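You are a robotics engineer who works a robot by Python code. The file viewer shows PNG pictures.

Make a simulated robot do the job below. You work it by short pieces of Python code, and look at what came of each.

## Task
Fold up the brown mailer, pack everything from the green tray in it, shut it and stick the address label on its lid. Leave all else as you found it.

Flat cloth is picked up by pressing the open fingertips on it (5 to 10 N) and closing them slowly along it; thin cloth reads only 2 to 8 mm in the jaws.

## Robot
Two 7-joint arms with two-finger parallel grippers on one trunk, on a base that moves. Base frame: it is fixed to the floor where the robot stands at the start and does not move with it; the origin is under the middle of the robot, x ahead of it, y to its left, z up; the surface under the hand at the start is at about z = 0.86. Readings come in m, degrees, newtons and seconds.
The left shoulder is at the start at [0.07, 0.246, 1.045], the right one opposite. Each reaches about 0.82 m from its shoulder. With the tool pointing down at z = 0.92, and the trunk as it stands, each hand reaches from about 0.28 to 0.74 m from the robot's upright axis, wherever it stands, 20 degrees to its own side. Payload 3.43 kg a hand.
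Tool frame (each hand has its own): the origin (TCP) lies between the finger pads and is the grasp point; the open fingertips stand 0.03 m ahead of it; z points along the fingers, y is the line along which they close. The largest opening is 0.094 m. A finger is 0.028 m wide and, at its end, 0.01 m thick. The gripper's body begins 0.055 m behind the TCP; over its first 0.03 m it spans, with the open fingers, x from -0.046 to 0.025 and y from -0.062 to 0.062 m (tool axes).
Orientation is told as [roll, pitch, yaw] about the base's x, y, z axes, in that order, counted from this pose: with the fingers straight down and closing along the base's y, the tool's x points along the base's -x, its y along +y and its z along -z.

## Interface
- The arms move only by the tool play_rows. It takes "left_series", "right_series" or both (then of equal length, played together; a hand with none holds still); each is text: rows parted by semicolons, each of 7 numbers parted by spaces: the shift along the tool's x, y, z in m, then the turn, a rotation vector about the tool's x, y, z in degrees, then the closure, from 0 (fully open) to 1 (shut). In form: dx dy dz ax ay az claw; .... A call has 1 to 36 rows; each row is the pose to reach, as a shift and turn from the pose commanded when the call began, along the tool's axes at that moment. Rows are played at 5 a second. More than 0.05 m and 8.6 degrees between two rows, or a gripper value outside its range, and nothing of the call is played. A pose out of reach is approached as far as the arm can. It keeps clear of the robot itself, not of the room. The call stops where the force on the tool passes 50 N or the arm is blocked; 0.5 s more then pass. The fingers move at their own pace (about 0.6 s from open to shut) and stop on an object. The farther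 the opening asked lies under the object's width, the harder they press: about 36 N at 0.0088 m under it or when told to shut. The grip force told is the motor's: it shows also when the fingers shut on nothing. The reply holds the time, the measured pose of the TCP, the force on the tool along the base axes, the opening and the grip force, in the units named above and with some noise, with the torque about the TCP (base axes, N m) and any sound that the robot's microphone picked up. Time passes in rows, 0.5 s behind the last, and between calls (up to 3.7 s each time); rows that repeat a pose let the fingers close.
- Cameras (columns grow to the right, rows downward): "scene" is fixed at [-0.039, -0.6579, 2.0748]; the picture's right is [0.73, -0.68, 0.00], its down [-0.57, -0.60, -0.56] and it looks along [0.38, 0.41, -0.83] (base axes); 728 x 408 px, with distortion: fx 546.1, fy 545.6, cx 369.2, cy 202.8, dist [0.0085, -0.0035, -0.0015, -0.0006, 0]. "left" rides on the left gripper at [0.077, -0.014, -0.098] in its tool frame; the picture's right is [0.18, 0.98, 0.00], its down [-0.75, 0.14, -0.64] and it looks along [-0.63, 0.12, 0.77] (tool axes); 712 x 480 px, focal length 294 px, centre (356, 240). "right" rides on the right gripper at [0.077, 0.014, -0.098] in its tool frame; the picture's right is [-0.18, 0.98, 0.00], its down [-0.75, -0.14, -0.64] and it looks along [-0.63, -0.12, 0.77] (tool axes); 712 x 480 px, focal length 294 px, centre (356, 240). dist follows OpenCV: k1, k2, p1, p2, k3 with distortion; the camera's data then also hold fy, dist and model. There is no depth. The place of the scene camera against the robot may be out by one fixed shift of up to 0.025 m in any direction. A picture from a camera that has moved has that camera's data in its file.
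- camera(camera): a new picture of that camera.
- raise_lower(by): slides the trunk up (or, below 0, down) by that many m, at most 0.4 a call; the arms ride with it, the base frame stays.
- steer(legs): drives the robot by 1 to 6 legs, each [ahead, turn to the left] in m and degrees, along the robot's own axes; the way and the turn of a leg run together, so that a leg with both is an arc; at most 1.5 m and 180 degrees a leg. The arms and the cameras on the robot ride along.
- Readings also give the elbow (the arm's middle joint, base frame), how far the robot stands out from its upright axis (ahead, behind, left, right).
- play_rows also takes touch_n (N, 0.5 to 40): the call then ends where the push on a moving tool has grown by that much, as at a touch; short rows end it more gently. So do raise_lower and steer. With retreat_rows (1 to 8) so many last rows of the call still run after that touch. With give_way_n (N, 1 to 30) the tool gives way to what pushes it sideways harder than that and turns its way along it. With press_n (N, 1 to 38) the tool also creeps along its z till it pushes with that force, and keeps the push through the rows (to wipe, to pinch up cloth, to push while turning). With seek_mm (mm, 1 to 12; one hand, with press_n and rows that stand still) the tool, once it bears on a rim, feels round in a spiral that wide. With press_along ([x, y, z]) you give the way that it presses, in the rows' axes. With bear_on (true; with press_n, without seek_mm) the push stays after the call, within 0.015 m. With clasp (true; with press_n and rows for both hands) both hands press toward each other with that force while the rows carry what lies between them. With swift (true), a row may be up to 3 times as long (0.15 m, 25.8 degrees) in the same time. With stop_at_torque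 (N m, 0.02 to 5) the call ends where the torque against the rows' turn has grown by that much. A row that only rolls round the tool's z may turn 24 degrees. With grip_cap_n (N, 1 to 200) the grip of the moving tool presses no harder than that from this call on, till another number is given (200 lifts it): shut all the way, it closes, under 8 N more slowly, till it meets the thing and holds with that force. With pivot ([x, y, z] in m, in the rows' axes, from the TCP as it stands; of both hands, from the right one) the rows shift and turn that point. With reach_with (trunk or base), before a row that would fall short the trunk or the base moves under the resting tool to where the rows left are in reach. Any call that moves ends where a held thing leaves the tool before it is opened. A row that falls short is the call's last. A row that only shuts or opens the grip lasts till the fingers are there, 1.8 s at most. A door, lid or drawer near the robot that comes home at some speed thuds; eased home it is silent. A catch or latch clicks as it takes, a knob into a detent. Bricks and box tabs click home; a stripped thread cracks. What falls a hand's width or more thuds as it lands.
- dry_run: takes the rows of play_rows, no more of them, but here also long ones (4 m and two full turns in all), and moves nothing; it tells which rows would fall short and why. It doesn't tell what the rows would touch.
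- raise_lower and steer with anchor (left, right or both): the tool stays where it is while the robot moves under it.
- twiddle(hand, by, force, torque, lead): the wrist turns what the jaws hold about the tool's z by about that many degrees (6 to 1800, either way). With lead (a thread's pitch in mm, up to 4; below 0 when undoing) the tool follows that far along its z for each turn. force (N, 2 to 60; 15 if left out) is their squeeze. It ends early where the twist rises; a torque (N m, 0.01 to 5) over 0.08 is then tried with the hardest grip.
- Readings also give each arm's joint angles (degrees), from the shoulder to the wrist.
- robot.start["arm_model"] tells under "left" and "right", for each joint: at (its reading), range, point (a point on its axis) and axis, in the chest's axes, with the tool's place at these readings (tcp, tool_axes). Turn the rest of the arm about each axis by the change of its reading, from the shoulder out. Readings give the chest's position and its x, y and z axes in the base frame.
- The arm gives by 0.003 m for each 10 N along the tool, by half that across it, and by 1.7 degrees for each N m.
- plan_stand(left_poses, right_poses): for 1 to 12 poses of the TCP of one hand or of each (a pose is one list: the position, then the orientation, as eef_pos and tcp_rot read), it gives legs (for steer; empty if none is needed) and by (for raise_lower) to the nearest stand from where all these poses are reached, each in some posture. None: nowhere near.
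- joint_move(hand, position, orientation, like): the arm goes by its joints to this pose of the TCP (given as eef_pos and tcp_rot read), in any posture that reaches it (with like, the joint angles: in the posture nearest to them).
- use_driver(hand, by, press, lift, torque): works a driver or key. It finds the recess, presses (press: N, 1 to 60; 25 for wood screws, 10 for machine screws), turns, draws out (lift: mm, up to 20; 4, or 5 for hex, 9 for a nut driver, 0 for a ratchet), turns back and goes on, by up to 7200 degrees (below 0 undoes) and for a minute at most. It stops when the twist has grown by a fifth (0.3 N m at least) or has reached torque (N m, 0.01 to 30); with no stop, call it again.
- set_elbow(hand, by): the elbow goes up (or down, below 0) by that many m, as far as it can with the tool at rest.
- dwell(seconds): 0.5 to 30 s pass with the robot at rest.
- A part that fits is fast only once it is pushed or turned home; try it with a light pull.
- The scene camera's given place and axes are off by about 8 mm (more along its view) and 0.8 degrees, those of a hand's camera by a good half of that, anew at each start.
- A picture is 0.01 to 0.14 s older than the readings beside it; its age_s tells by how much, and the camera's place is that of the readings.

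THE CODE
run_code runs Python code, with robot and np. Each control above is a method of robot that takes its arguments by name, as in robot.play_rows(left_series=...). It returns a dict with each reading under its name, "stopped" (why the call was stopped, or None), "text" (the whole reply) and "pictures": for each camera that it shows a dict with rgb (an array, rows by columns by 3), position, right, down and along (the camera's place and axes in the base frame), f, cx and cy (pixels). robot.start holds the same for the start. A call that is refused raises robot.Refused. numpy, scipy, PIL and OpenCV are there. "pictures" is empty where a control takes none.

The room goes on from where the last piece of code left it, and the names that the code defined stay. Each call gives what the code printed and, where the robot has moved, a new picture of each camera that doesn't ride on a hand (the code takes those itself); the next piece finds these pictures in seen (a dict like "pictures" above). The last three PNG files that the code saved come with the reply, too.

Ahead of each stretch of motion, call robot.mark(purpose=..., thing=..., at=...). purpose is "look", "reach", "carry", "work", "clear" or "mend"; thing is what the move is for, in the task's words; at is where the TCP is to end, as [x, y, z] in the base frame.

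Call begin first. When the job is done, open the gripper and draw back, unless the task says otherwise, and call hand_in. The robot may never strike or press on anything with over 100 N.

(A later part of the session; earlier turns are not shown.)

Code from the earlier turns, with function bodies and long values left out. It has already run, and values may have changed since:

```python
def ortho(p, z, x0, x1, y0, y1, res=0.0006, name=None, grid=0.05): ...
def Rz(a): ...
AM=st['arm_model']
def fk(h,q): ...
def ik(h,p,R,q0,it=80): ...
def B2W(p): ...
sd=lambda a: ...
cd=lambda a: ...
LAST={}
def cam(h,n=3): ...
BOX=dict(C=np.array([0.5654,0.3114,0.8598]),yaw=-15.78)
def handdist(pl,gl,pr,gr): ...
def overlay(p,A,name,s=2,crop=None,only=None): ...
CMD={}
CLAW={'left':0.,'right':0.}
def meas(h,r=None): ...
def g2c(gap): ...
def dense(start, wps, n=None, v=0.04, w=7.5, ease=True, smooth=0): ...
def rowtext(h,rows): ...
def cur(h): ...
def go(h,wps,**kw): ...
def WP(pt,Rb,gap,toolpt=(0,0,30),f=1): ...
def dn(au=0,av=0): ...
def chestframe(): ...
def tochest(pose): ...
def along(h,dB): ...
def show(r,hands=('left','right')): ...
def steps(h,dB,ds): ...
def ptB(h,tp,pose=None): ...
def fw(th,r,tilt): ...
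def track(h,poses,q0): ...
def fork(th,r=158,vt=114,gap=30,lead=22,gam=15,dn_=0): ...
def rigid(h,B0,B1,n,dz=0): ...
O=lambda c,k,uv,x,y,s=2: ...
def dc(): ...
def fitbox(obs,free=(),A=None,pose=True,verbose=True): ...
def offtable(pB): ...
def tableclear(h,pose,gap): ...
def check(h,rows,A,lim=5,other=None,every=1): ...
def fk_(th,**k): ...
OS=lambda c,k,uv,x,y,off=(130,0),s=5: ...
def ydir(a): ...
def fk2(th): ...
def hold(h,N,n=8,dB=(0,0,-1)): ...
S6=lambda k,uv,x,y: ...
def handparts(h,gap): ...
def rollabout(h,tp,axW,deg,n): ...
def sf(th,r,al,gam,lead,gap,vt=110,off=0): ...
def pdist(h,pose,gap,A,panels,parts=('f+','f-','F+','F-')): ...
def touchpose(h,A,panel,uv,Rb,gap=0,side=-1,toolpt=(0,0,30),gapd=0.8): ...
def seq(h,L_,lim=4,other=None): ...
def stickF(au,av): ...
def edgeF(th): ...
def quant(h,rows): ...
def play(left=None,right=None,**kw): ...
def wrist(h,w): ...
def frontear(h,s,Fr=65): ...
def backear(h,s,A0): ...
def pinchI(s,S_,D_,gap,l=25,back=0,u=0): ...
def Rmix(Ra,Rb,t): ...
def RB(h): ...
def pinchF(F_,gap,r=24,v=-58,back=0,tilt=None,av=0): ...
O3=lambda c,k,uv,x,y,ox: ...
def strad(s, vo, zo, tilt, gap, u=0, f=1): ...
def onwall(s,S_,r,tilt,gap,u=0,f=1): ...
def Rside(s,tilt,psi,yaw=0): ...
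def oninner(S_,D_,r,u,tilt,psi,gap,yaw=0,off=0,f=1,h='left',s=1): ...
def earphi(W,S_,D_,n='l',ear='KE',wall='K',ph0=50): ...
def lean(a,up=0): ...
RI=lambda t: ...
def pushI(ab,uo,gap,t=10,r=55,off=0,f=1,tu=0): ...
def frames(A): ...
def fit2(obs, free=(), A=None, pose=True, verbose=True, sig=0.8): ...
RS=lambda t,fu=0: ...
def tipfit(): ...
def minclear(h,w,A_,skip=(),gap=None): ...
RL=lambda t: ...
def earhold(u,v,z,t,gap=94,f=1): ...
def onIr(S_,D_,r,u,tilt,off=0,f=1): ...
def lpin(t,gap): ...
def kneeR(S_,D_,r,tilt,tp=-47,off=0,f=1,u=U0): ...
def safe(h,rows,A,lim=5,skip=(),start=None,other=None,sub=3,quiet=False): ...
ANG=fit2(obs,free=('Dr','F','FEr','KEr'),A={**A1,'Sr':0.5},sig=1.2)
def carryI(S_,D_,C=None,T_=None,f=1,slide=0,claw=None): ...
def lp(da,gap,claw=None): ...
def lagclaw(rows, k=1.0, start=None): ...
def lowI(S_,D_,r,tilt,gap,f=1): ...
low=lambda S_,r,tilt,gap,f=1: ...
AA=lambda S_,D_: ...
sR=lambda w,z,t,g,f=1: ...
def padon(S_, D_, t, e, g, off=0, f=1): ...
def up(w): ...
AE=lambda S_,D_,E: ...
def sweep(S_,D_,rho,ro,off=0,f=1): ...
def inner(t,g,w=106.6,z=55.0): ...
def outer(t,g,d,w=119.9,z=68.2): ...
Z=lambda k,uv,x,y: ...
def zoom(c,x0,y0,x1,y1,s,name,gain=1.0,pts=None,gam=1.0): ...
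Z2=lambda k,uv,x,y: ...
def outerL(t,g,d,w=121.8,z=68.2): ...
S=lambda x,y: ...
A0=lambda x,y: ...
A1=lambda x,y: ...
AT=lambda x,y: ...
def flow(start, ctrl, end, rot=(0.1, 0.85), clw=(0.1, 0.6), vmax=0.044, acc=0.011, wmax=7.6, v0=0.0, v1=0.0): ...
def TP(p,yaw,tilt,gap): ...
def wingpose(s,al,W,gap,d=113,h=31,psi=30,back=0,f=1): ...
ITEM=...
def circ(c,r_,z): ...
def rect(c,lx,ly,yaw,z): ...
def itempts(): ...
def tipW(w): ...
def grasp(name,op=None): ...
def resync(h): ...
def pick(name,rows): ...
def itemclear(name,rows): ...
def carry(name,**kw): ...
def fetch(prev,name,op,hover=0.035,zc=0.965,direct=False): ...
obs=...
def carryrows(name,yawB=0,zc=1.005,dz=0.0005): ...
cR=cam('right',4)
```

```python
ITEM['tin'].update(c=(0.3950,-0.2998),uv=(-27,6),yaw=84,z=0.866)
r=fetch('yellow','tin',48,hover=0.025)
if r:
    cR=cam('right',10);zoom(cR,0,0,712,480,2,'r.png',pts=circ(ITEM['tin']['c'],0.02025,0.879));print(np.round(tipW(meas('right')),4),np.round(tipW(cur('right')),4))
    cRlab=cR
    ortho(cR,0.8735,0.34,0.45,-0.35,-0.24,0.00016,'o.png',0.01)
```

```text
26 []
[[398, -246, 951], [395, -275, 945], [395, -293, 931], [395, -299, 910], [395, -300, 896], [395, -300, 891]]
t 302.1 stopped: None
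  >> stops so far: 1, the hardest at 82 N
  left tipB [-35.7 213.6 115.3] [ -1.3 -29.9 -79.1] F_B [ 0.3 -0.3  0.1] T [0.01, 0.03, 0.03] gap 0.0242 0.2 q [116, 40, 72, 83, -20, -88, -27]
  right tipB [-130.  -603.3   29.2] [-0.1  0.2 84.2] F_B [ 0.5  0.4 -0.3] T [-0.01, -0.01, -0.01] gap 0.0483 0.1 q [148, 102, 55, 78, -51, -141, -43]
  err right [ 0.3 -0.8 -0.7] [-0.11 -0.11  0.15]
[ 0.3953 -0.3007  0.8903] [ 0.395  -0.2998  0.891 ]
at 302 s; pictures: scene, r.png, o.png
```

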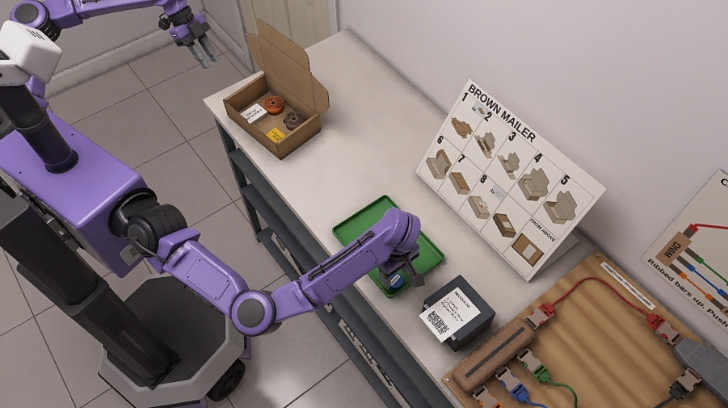

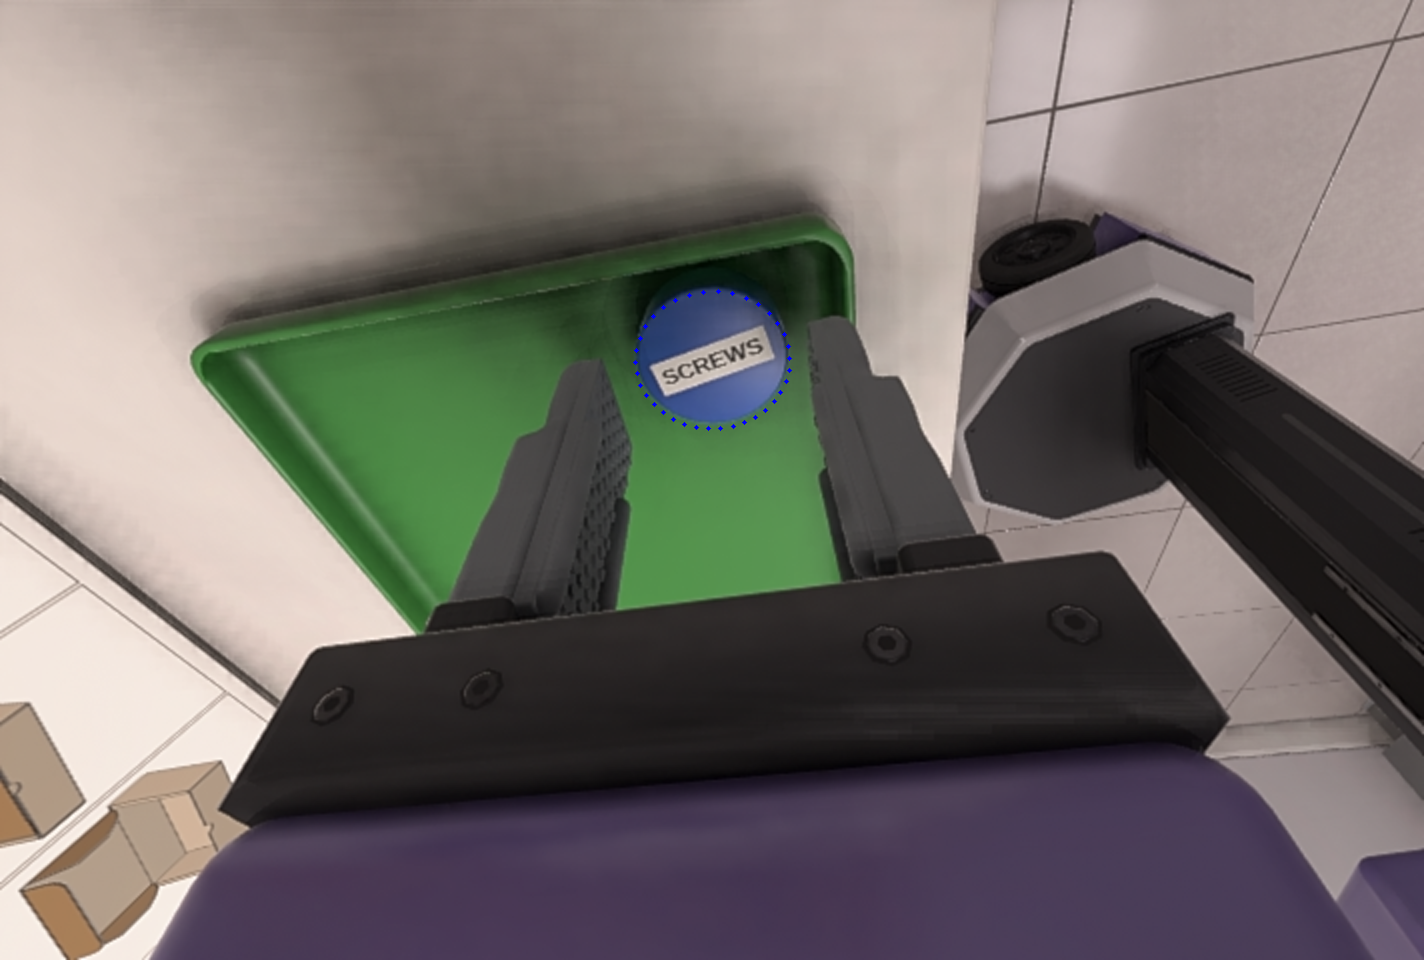

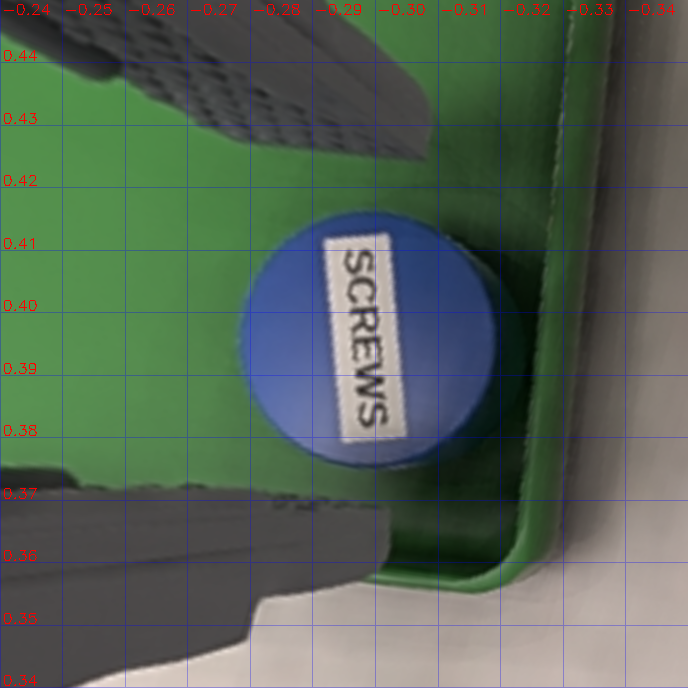

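```python
ITEM['tin']['w']=40
g=grasp('tin',48);g=(g[0]+np.array([0.0005,0.0,0.0003]),g[1],g[2])
rows=[(p,R,CLAW['right']) for p,R,c in dense(cur('right'),[g],n=4)]
if pick('tin',rows):
    r=carry('tin',yawB=90,zc=0.975,dz=-0.0005)
    cR=cam('right',6);overlay(cR,ANG,'r.png',2,only=['B','F','K','Sl','Sr','L'])
    cL=cam('left',6);cS=cam('scene',6);overlay(cL,ANG,'l.png',2);overlay(cS,ANG,'s.png',5,(130,0,370,180))
```

```text
t 304.2 stopped: None
  >> left_mean force: [-0.3, 0.17, 0.08]
  >> right_mean force: [0.03, 0.1, 0.44]
  >> stops so far: 1, the hardest at 82 N
  left tipB [-35.7 213.7 115.2] [ -1.3 -29.9 -79.1] F_B [-0.3  0.4  0.4] T [0.03, 0.03, -0.02] gap 0.0242 0.1 q [116, 40, 72, 83, -20, -88, -27]
  right tipB [-128.7 -602.4    6.1] [ 0.   0.2 84.2] F_B [-0.8 -0.8  0.8] T [0.02, -0.01, 0.02] gap 0.0394 21.6 q [148, 103, 52, 78, -55, -135, -47]
  err right [ 0.8 -0.6  0.2] [-0.16 -0.02  0.15]
tip [ 0.3963 -0.3005  0.8665]
24 [] (28.7, 'F', 24)
t 309.4 stopped: None
  >> stops so far: 1, the hardest at 82 N
  left tipB [-36.1 213.8 115.6] [ -1.3 -29.9 -79.1] F_B [ 0.5 -0.8 -0.6] T [-0.02, 0.0, 0.01] gap 0.0242 0.0 q [116, 40, 72, 83, -20, -87, -27]
  right tipB [-28.3   7.    5.6] [-0.1  0.1 92. ] F_B [ 0.7 -0.1  3.9] T [-0.02, 0.05, -0.03] gap 0.0394 21.1 q [110, 28, 70, 88, -42, -97, 4]
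  err right [-1.8  0.8  0.4] [-0.13 -0.08 -0.01]
above floor mm -0.2
at 309 s; pictures: scene, r.png, l.png, s.png
```

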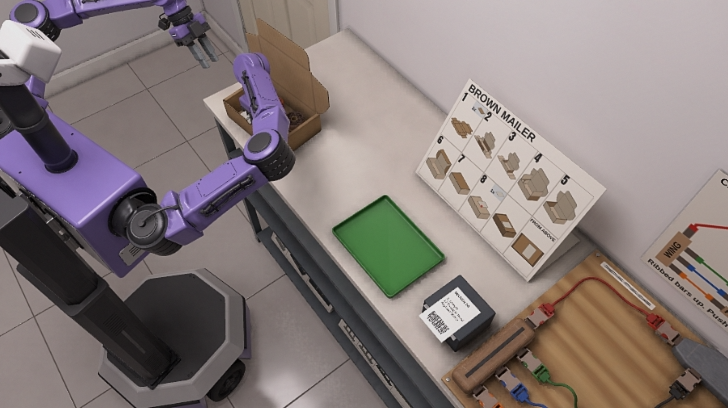

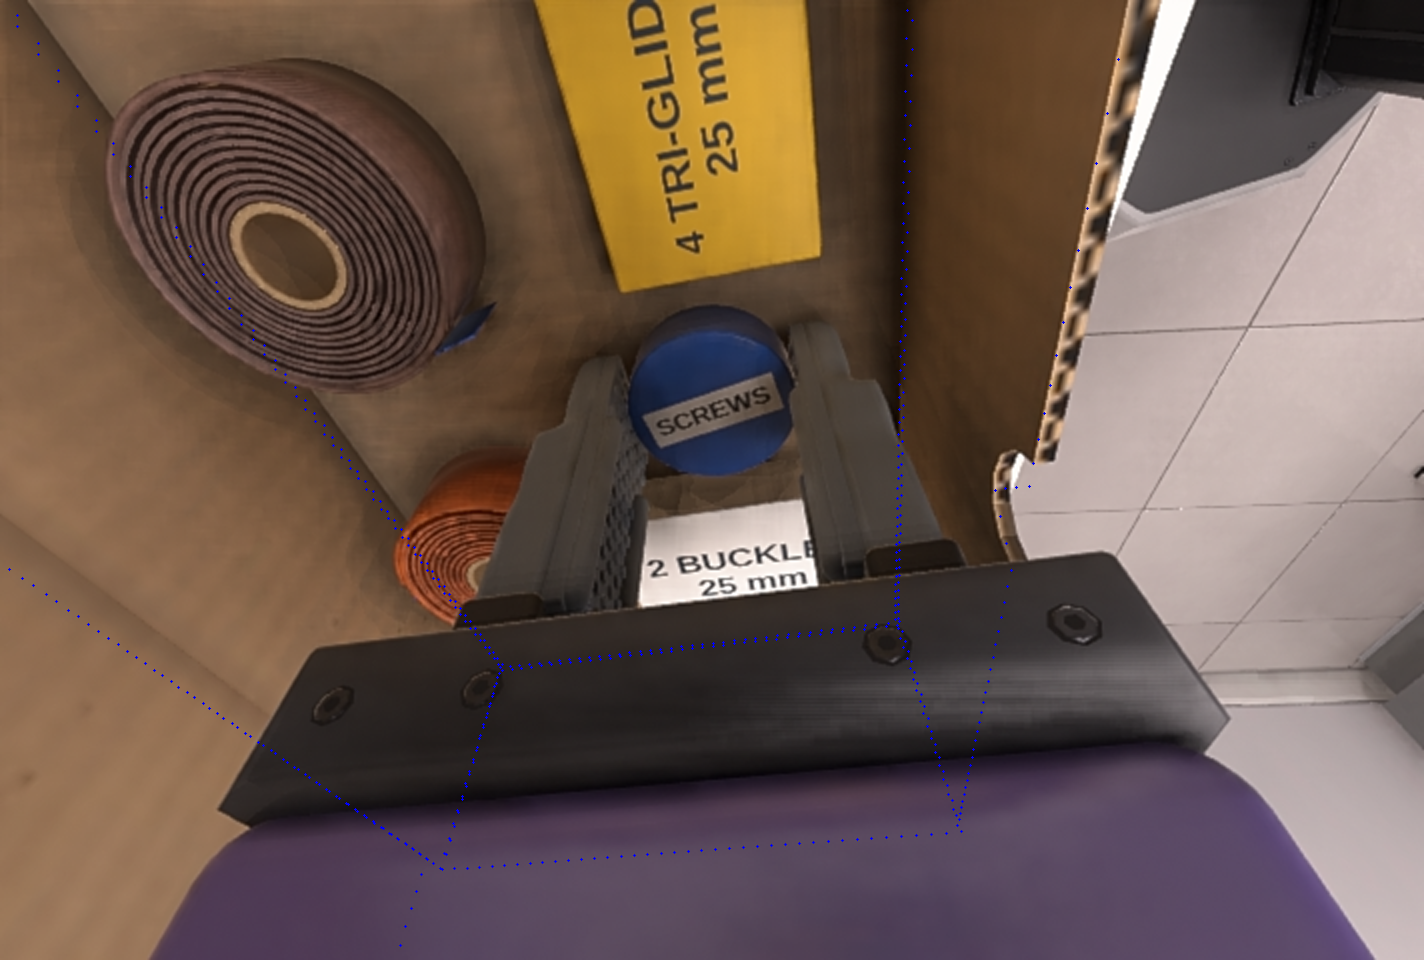

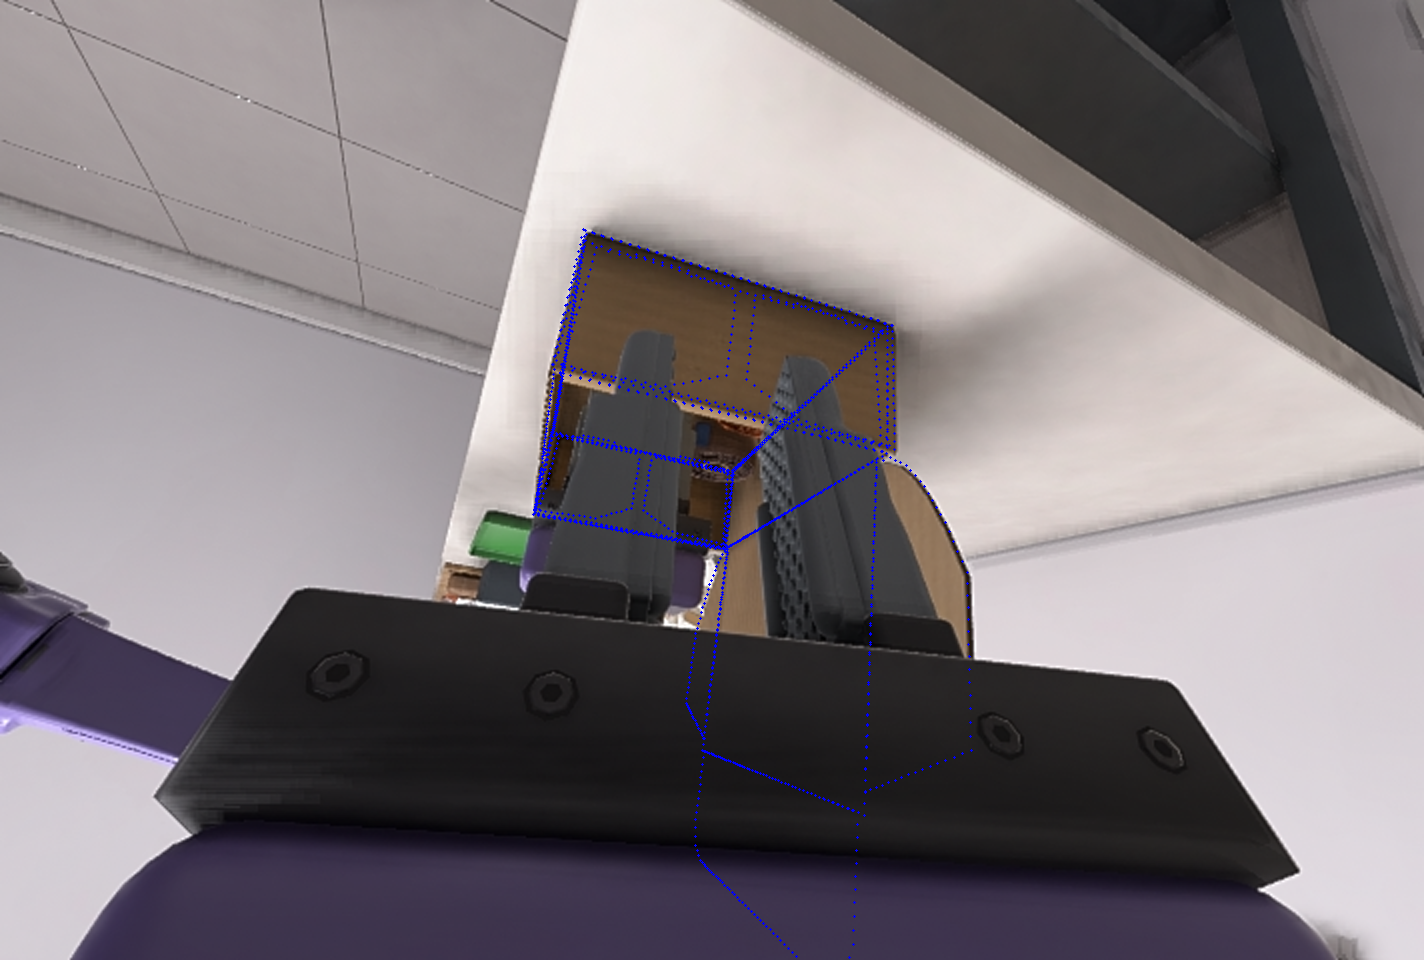

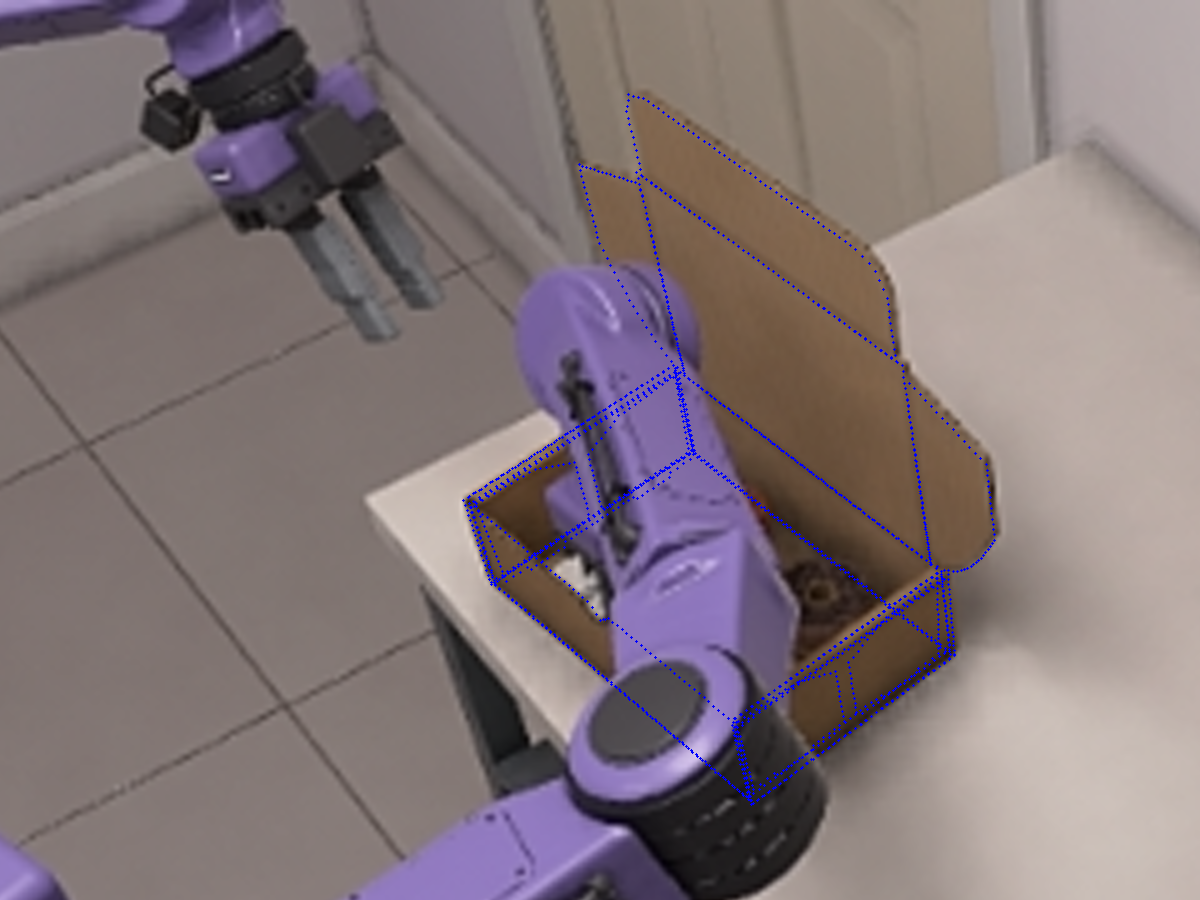

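```python
print(LAST['chest position'],LAST['robot x, y, heading'],LAST['trunk travel left (down, up)'])
def chestpose(dh,dz,ahead=0):
    c=np.array(LAST['chest position']);Rc=np.array(LAST['chest axes']).T;b=np.array([*LAST['robot x, y, heading'][:2],0])
    R_=Rz(dh)@Rc;return b+Rz(dh)@(c-b)+np.array([0,0,dz])+ahead*R_[:,0],R_
def track2(h,poses,q0,ch):
    q=np.array(q0,float);out=[]
    for p in poses:
        q,e=ik(h,ch[1].T@(p[0]-ch[0]),ch[1].T@p[1],q,100);pts=fk(h,q)[2]
        W=ch[1].T@(p[0]-0.19*p[1][:,2]-ch[0])
        out.append((np.round(q).astype(int).tolist(),round(float(e)*1000,1),round(float(np.linalg.norm(W-np.array(AM[h]['point'][1]))),2),np.round(ch[0]+ch[1]@pts[3],2).tolist()))
    return out
GP={1:dict(d=113,h=33,psi=25),-1:dict(d=110,h=42,psi=38)}
path=[(88.5,0),(88.5,15),(88,30),(87,45),(85,60),(82,75),(78,88),(70,93),(60,93),(50,93),(42,93)]
for dh,dz in ((-8.2,0.12),):
  ch=chestpose(dh,dz)
  for h,s in (('left',1),('right',-1)):
    c0=cur(h);b=np.array([*LAST['robot x, y, heading'][:2],0]);s0=(b+Rz(dh)@(c0[0]-b)+np.array([0,0,dz]),Rz(dh)@c0[1],c0[2])
    pre=wingpose(s,88.5,0,24,back=40,**GP[s]);ps=dense(s0,[pre],n=8)+[wingpose(s,a,W,0,**GP[s]) for a,W in path]
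    print(h,np.round(ptB(h,(0,0,30),s0)))
    for x in track2(h,ps,LAST[h+'_joint angles'],ch)[7:]: print('  ',x)
```

```text
[-0.0676, 0.3138, 1.0473] [-0.0674, 0.3165, 10.2] [-0.629, 0.211]
left [-14. 134. 235.]
   ([110, 26, 72, 55, -19, -97, -36], 0.1, 0.58, [0.25, 0.67, 1.25])
   ([107, 25, 71, 57, -22, -91, -37], 0.0, 0.58, [0.25, 0.67, 1.24])
   ([112, 30, 66, 70, -29, -78, -23], 0.0, 0.55, [0.24, 0.69, 1.26])
   ([118, 33, 60, 81, -38, -67, -6], 0.0, 0.51, [0.22, 0.71, 1.28])
   ([126, 32, 53, 89, -46, -57, 15], 0.0, 0.49, [0.21, 0.7, 1.3])
   ([133, 27, 45, 97, -54, -49, 38], 0.0, 0.46, [0.2, 0.68, 1.34])
   ([141, 18, 37, 102, -62, -42, 64], 0.2, 0.44, [0.19, 0.64, 1.37])
   ([147, 7, 32, 106, -68, -37, 89], 0.0, 0.43, [0.17, 0.59, 1.4])
   ([154, -6, 26, 113, -88, -28, 120], 0.0, 0.4, [0.14, 0.52, 1.41])
   ([152, -8, 28, 121, -115, -41, 157], 0.0, 0.36, [0.15, 0.51, 1.41])
   ([141, -1, 33, 125, -122, -69, 171], 0.1, 0.34, [0.19, 0.55, 1.38])
   ([121, 14, 41, 126, -127, -98, 171], 0.1, 0.34, [0.25, 0.62, 1.3])
right [-36. -71. 124.]
   ([98, 38, 89, 54, -20, -102, -42], 0.0, 0.58, [0.26, -0.08, 1.2])
   ([95, 37, 89, 57, -23, -96, -44], 0.0, 0.58, [0.26, -0.07, 1.19])
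   ([98, 47, 86, 75, -34, -78, -31], 0.0, 0.53, [0.23, -0.11, 1.19])
   ([102, 54, 80, 90, -49, -64, -13], 0.0, 0.48, [0.21, -0.14, 1.2])
   ([108, 56, 74, 102, -67, -55, 13], 0.0, 0.44, [0.2, -0.15, 1.22])
   ([114, 56, 68, 111, -88, -54, 46], 0.0, 0.4, [0.19, -0.15, 1.23])
   ([115, 52, 66, 118, -103, -63, 80], 0.0, 0.38, [0.2, -0.13, 1.24])
   ([115, 46, 65, 121, -110, -76, 108], 0.0, 0.36, [0.22, -0.11, 1.25])
   ([112, 44, 63, 126, -121, -85, 126], 0.0, 0.34, [0.23, -0.11, 1.24])
   ([107, 44, 59, 130, -137, -93, 139], 0.0, 0.32, [0.24, -0.1, 1.22])
   ([100, 42, 54, 131, -150, -104, 151], 0.0, 0.32, [0.25, -0.1, 1.19])
   ([93, 40, 52, 128, -159, -113, 159], 0.1, 0.33, [0.25, -0.09, 1.16])
at 309 s; pictures: none, as the robot has not moved
```

```python
def dryat(dh,dz,left=None,right=None,ahead=0):
    b=np.array([*LAST['robot x, y, heading'][:2],0]);hd=LAST['robot x, y, heading'][2]+dh;args={}
    n=max(len(x) for x in (left,right) if x is not None)
    for h,ps in (('left',left),('right',right)):
        if ps is None: continue
        ps=list(ps)+[ps[-1]]*(n-len(ps))
        q=[(b+Rz(-dh)@(p[0]-np.array([0,0,dz])-ahead*np.array([cd(hd),sd(hd),0])-b),Rz(-dh)@p[1],p[2]) for p in ps]
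        args[h+'_series']=rowtext(h,q)
    return robot.dry_run(**args)['text']
def lidpath(s,al1,gp):
    path=[(88.5,0),(88.5,15),(88,30),(87,45),(85,60),(82,75),(78,88),(70,93)]+[(a,93) for a in np.linspace(70,al1,5)[1:]]
    return [wingpose(s,88.5,0,24,back=40,**gp)]+[wingpose(s,a,W,0,**gp) for a,W in path]
for dh,dz in ((-8.2,0.12),(-8.2,0.06)):
  for al1 in (50,42):
    try: print(dh,dz,al1,dryat(dh,dz,left=lidpath(1,al1,dict(d=112,h=40,psi=14)),right=lidpath(-1,al1,dict(d=110,h=42,psi=38))))
    except Exception as e: print('ERR',e)
```

```text
-8.2 0.12 50 every row is in reach
-8.2 0.12 42 every row is in reach
-8.2 0.06 50 every row is in reach
-8.2 0.06 42 every row is in reach
at 309 s; pictures: scene
```

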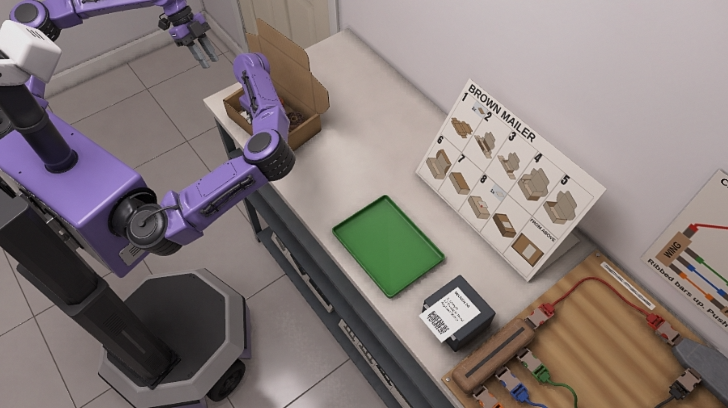

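```python
s=cur('right');c=g2c(49)
robot.mark(purpose='clear',thing='tin item in the mailer',at=np.round(s[0]+np.array([0,0,0.1]),3).tolist())
r=play(right=[(s[0]+np.array([0,0,0.001]),s[1],c),(s[0]+np.array([0,0,0.003]),s[1],c)])
r=robot.raise_lower(by=0.10);show(r)
if not r['stopped'] and tipW(meas('right',r))[2]>0.95:
    robot.mark(purpose='reach',thing='mailer lid wings',at=np.round(wingpose(-1,88.5,0,24)[0],3).tolist())
    r=robot.steer(legs=[[0,-8.2]]);show(r);print(r['robot x, y, heading'],r['chest position'])
resync('left');resync('right')
cL=cam('left',6);cR=cam('right',6);cS=cam('scene',6)
overlay(cL,ANG,'l.png',2);overlay(cR,ANG,'r.png',2);overlay(cS,ANG,'s.png',5,(130,0,370,180))
```

```text
t 310.4 stopped: None
  >> stops so far: 1, the hardest at 82 N
  left tipB [-35.6 213.8 115.2] [ -1.3 -29.9 -79.1] F_B [ 0.2 -0.2 -0.4] T [-0.02, 0.0, -0.01] gap 0.0242 0.0 q [116, 40, 72, 83, -20, -87, -27]
  right tipB [-28.9   4.1   5.7] [ 0.   0.2 92.5] F_B [0.7 0.2 0. ] T [0.02, -0.01, 0.0] gap 0.0495 0.0 q [110, 28, 70, 88, -42, -97, 3]
  err right [-2.1 -1.  -1.3] [-0.19  0.01  0.46]
t 312.2 stopped: None
  >> stops so far: 1, the hardest at 82 N
  left tipB [-34.3 214.2 214.7] [ -1.4 -29.9 -79.1] F_B [ 0.6 -0.3 -0.2] T [0.01, -0.02, 0.0] gap 0.0242 0.2 q [116, 40, 72, 83, -21, -88, -27]
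  right tipB [-26.7   4.7 104.8] [ 0.1  0.2 92.5] F_B [ 0.7 -1.   0.6] T [-0.01, 0.01, -0.02] gap 0.0495 0.1 q [110, 28, 71, 88, -42, -98, 4]
t 313.7 stopped: None
  >> stops so far: 1, the hardest at 82 N
  left tipB [-15.1 133.2 215. ] [ -1.3 -29.9 -87.2] F_B [-0.  -0.2  0.1] T [0.01, 0.0, -0.02] gap 0.0242 0.1 q [116, 40, 72, 83, -20, -88, -27]
  right tipB [-36.7 -73.1 106. ] [ 0.  -0.1 84.1] F_B [-0.  -0.7  0.3] T [-0.02, -0.01, -0.02] gap 0.0495 0.0 q [110, 28, 71, 89, -42, -98, 4]
[-0.0723, 0.3155, 2.1] [-0.0689, 0.3123, 1.1477]
at 314 s; pictures: scene, l.png, r.png, s.png
```

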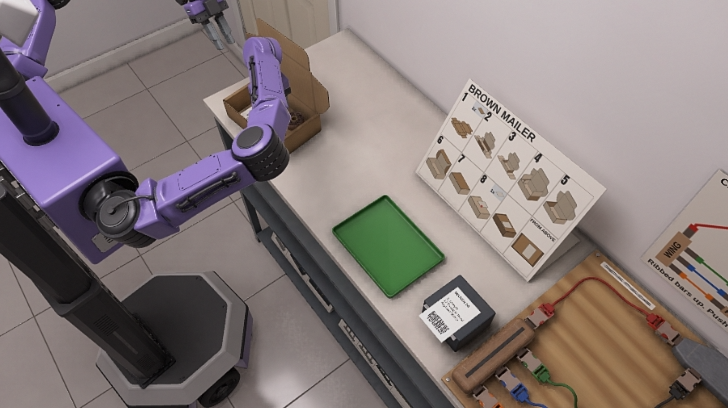

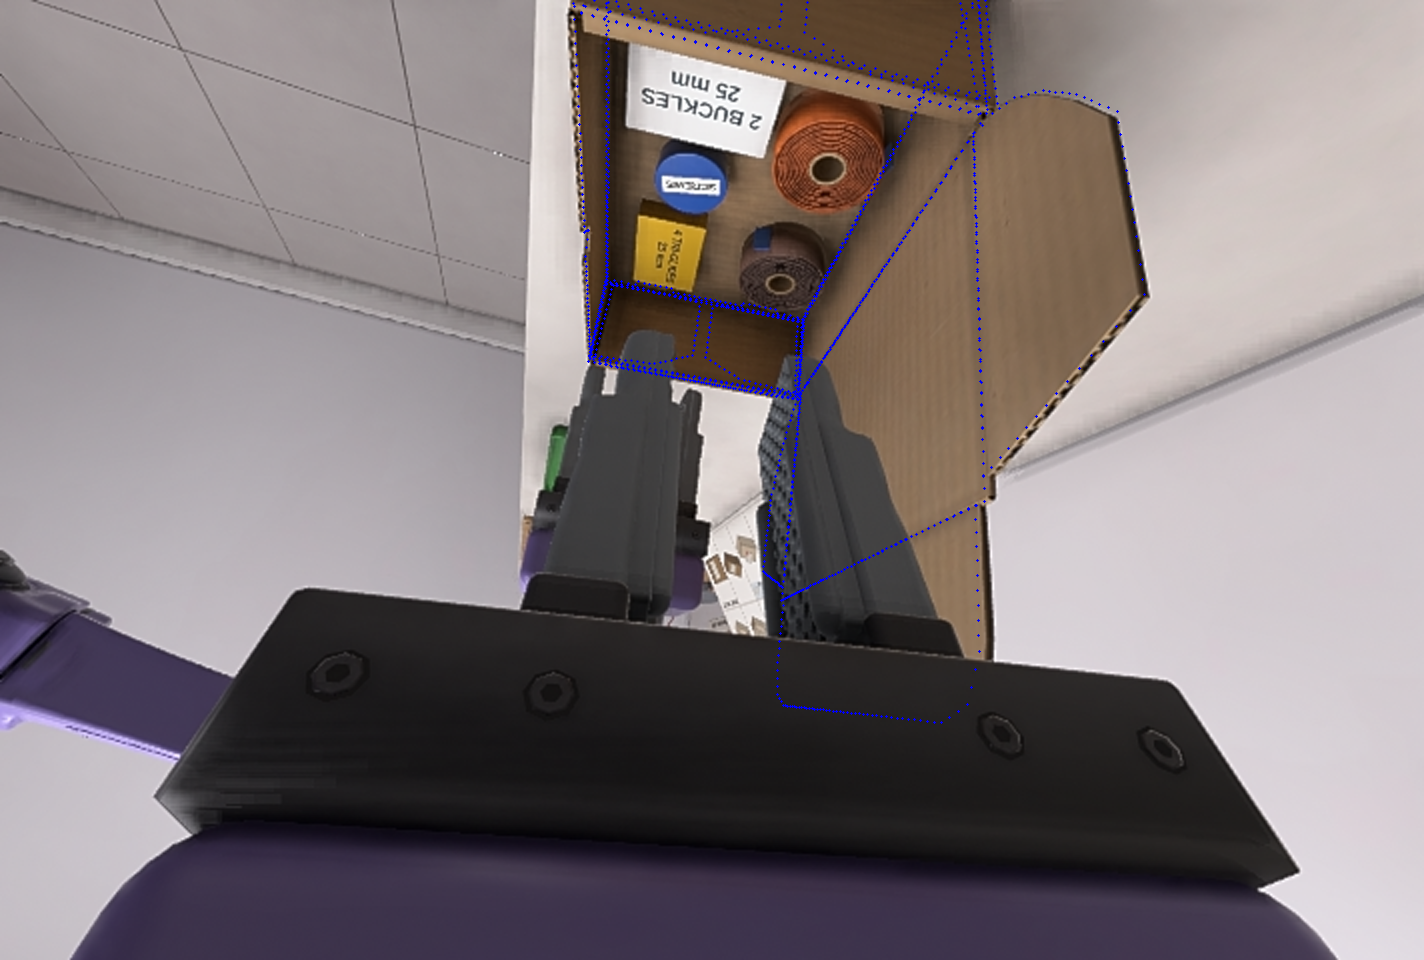

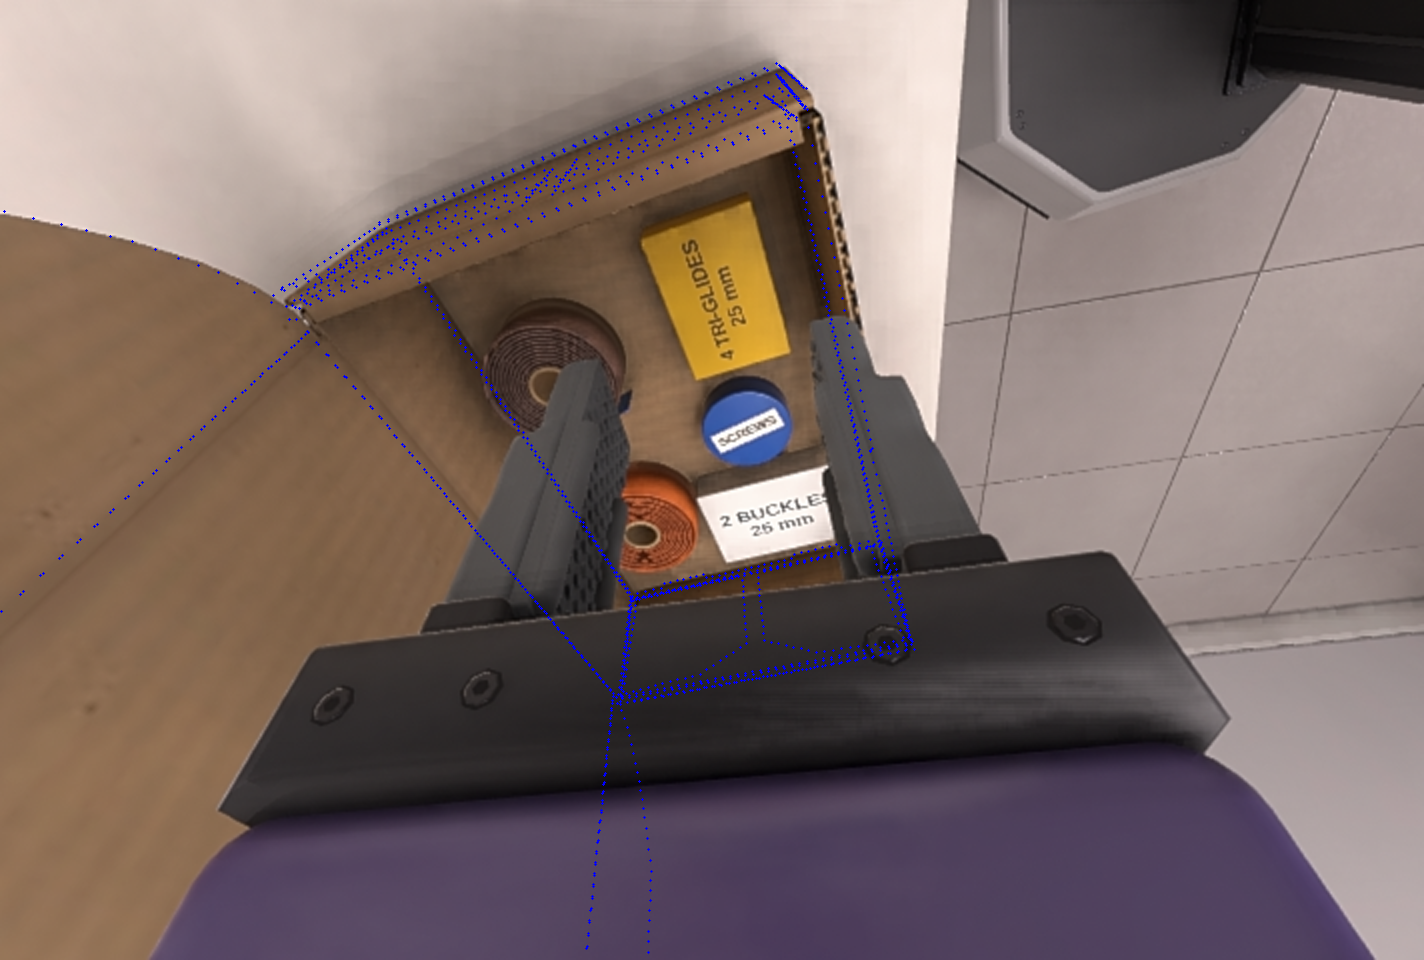

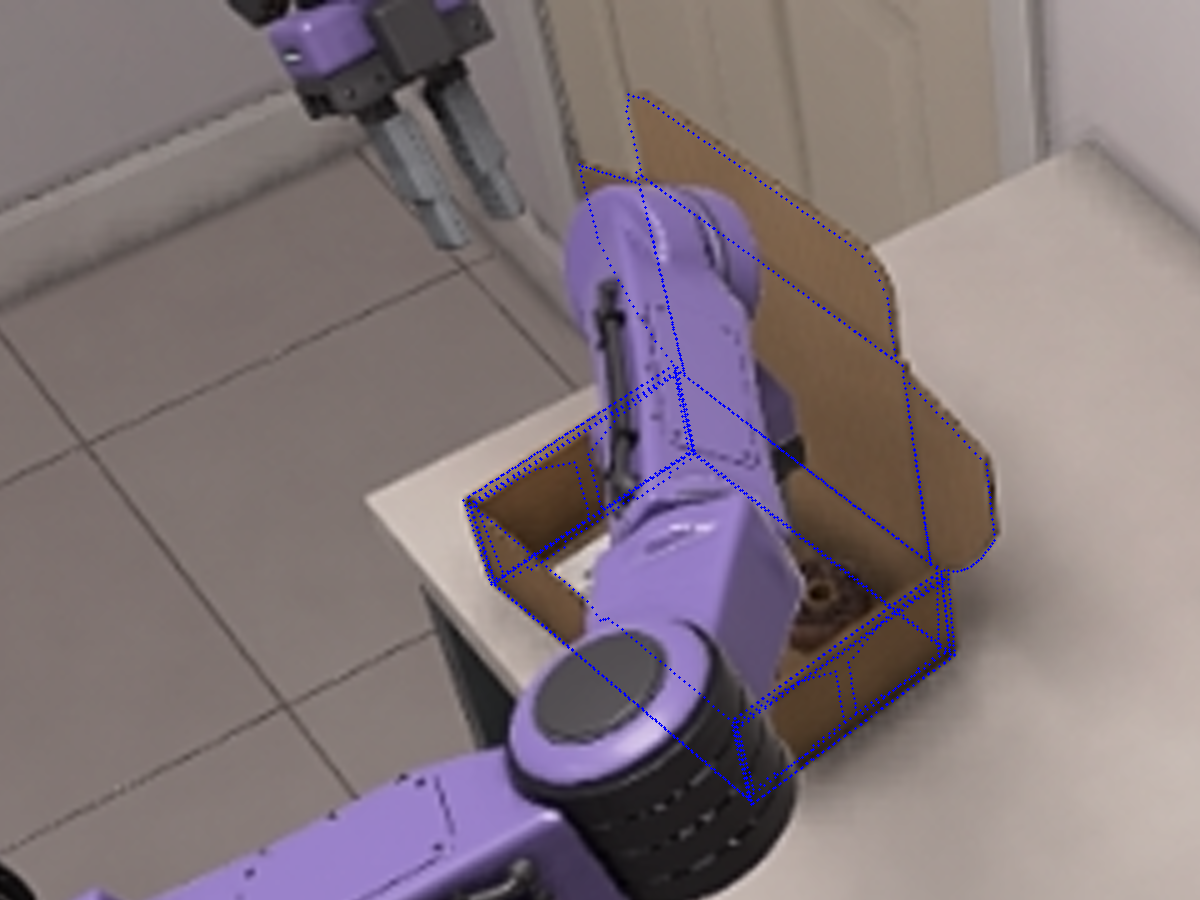

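```python
ANG.update({'Sl':90,'Dl':180,'Sr':90,'Dr':180,'F':90,'K':90,'L':1.2})
GP={1:dict(d=110,h=39,psi=16),-1:dict(d=110,h=42,psi=38)}
AL0=88.8
rows={}
for h,s in (('left',1),('right',-1)):
    e=wingpose(s,AL0,0,24,back=33,**GP[s]);a=wingpose(s,AL0,0,24,back=58,**GP[s]);c0=cur(h)
    ub=Rz(BOX['yaw'])@np.array([1.,0,0])
    ctrl=[a[0]-0.045*ub,a[0]-0.004*ub] if s>0 else [c0[0]+np.array([0.0,-0.06,0.06]),a[0]-0.07*ub,a[0]-0.004*ub]
    rows[h]=flow(c0,ctrl,e,rot=(0.0,0.8),clw=(0.1,0.5),acc=0.009);safe(h,rows[h],ANG,12)
play(left=rows['left'],right=rows['right'],dry=True)
```

```text
7 rows []
12 rows []
dry 12 rows: every row is in reach
at 314 s; pictures: scene
```

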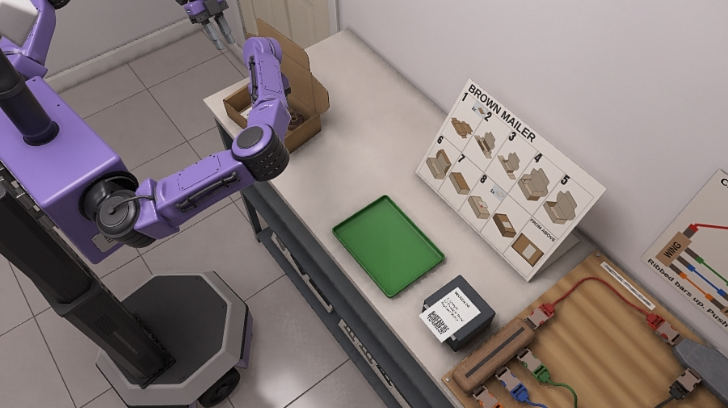

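```python
robot.mark(purpose='reach',thing='mailer lid wings',at=np.round(rows['right'][-1][0],3).tolist())
r=play(left=rows['left'],right=rows['right'],sync=0.7)
cL=cam('left',8);cR=cam('right',8);cS=cam('scene',6)
overlay(cL,ANG,'l.png',2,only=['B','Ml','Mr','F','K','L','T','Wl','Wr']);overlay(cR,ANG,'r.png',2,only=['B','Ml','Mr','F','K','L','T','Wl','Wr'])
```

```text
t 316.6 stopped: None
  >> stops so far: 1, the hardest at 82 N
  left tipB [ 72.8 156.5 212.3] [  1.3 -16.1 -88.4] F_B [-0.6 -0.6  0.5] T [-0.03, -0.01, -0.01] gap 0.0242 0.0 q [113, 20, 68, 51, -18, -103, -31]
  right tipB [  75.2 -168.1  206.1] [ -1.8 -37.7  93.1] F_B [-0.8  0.  -0.7] T [0.01, 0.01, 0.0] gap 0.0233 0.1 q [100, 37, 88, 52, -18, -104, -41]
  err left [-0.7  1.5  1.4] [-0.11  0.01  0.01]
  err right [1.1 2.3 0.4] [-0.28 -0.17 -0.  ]
at 317 s; pictures: scene, l.png, r.png
```

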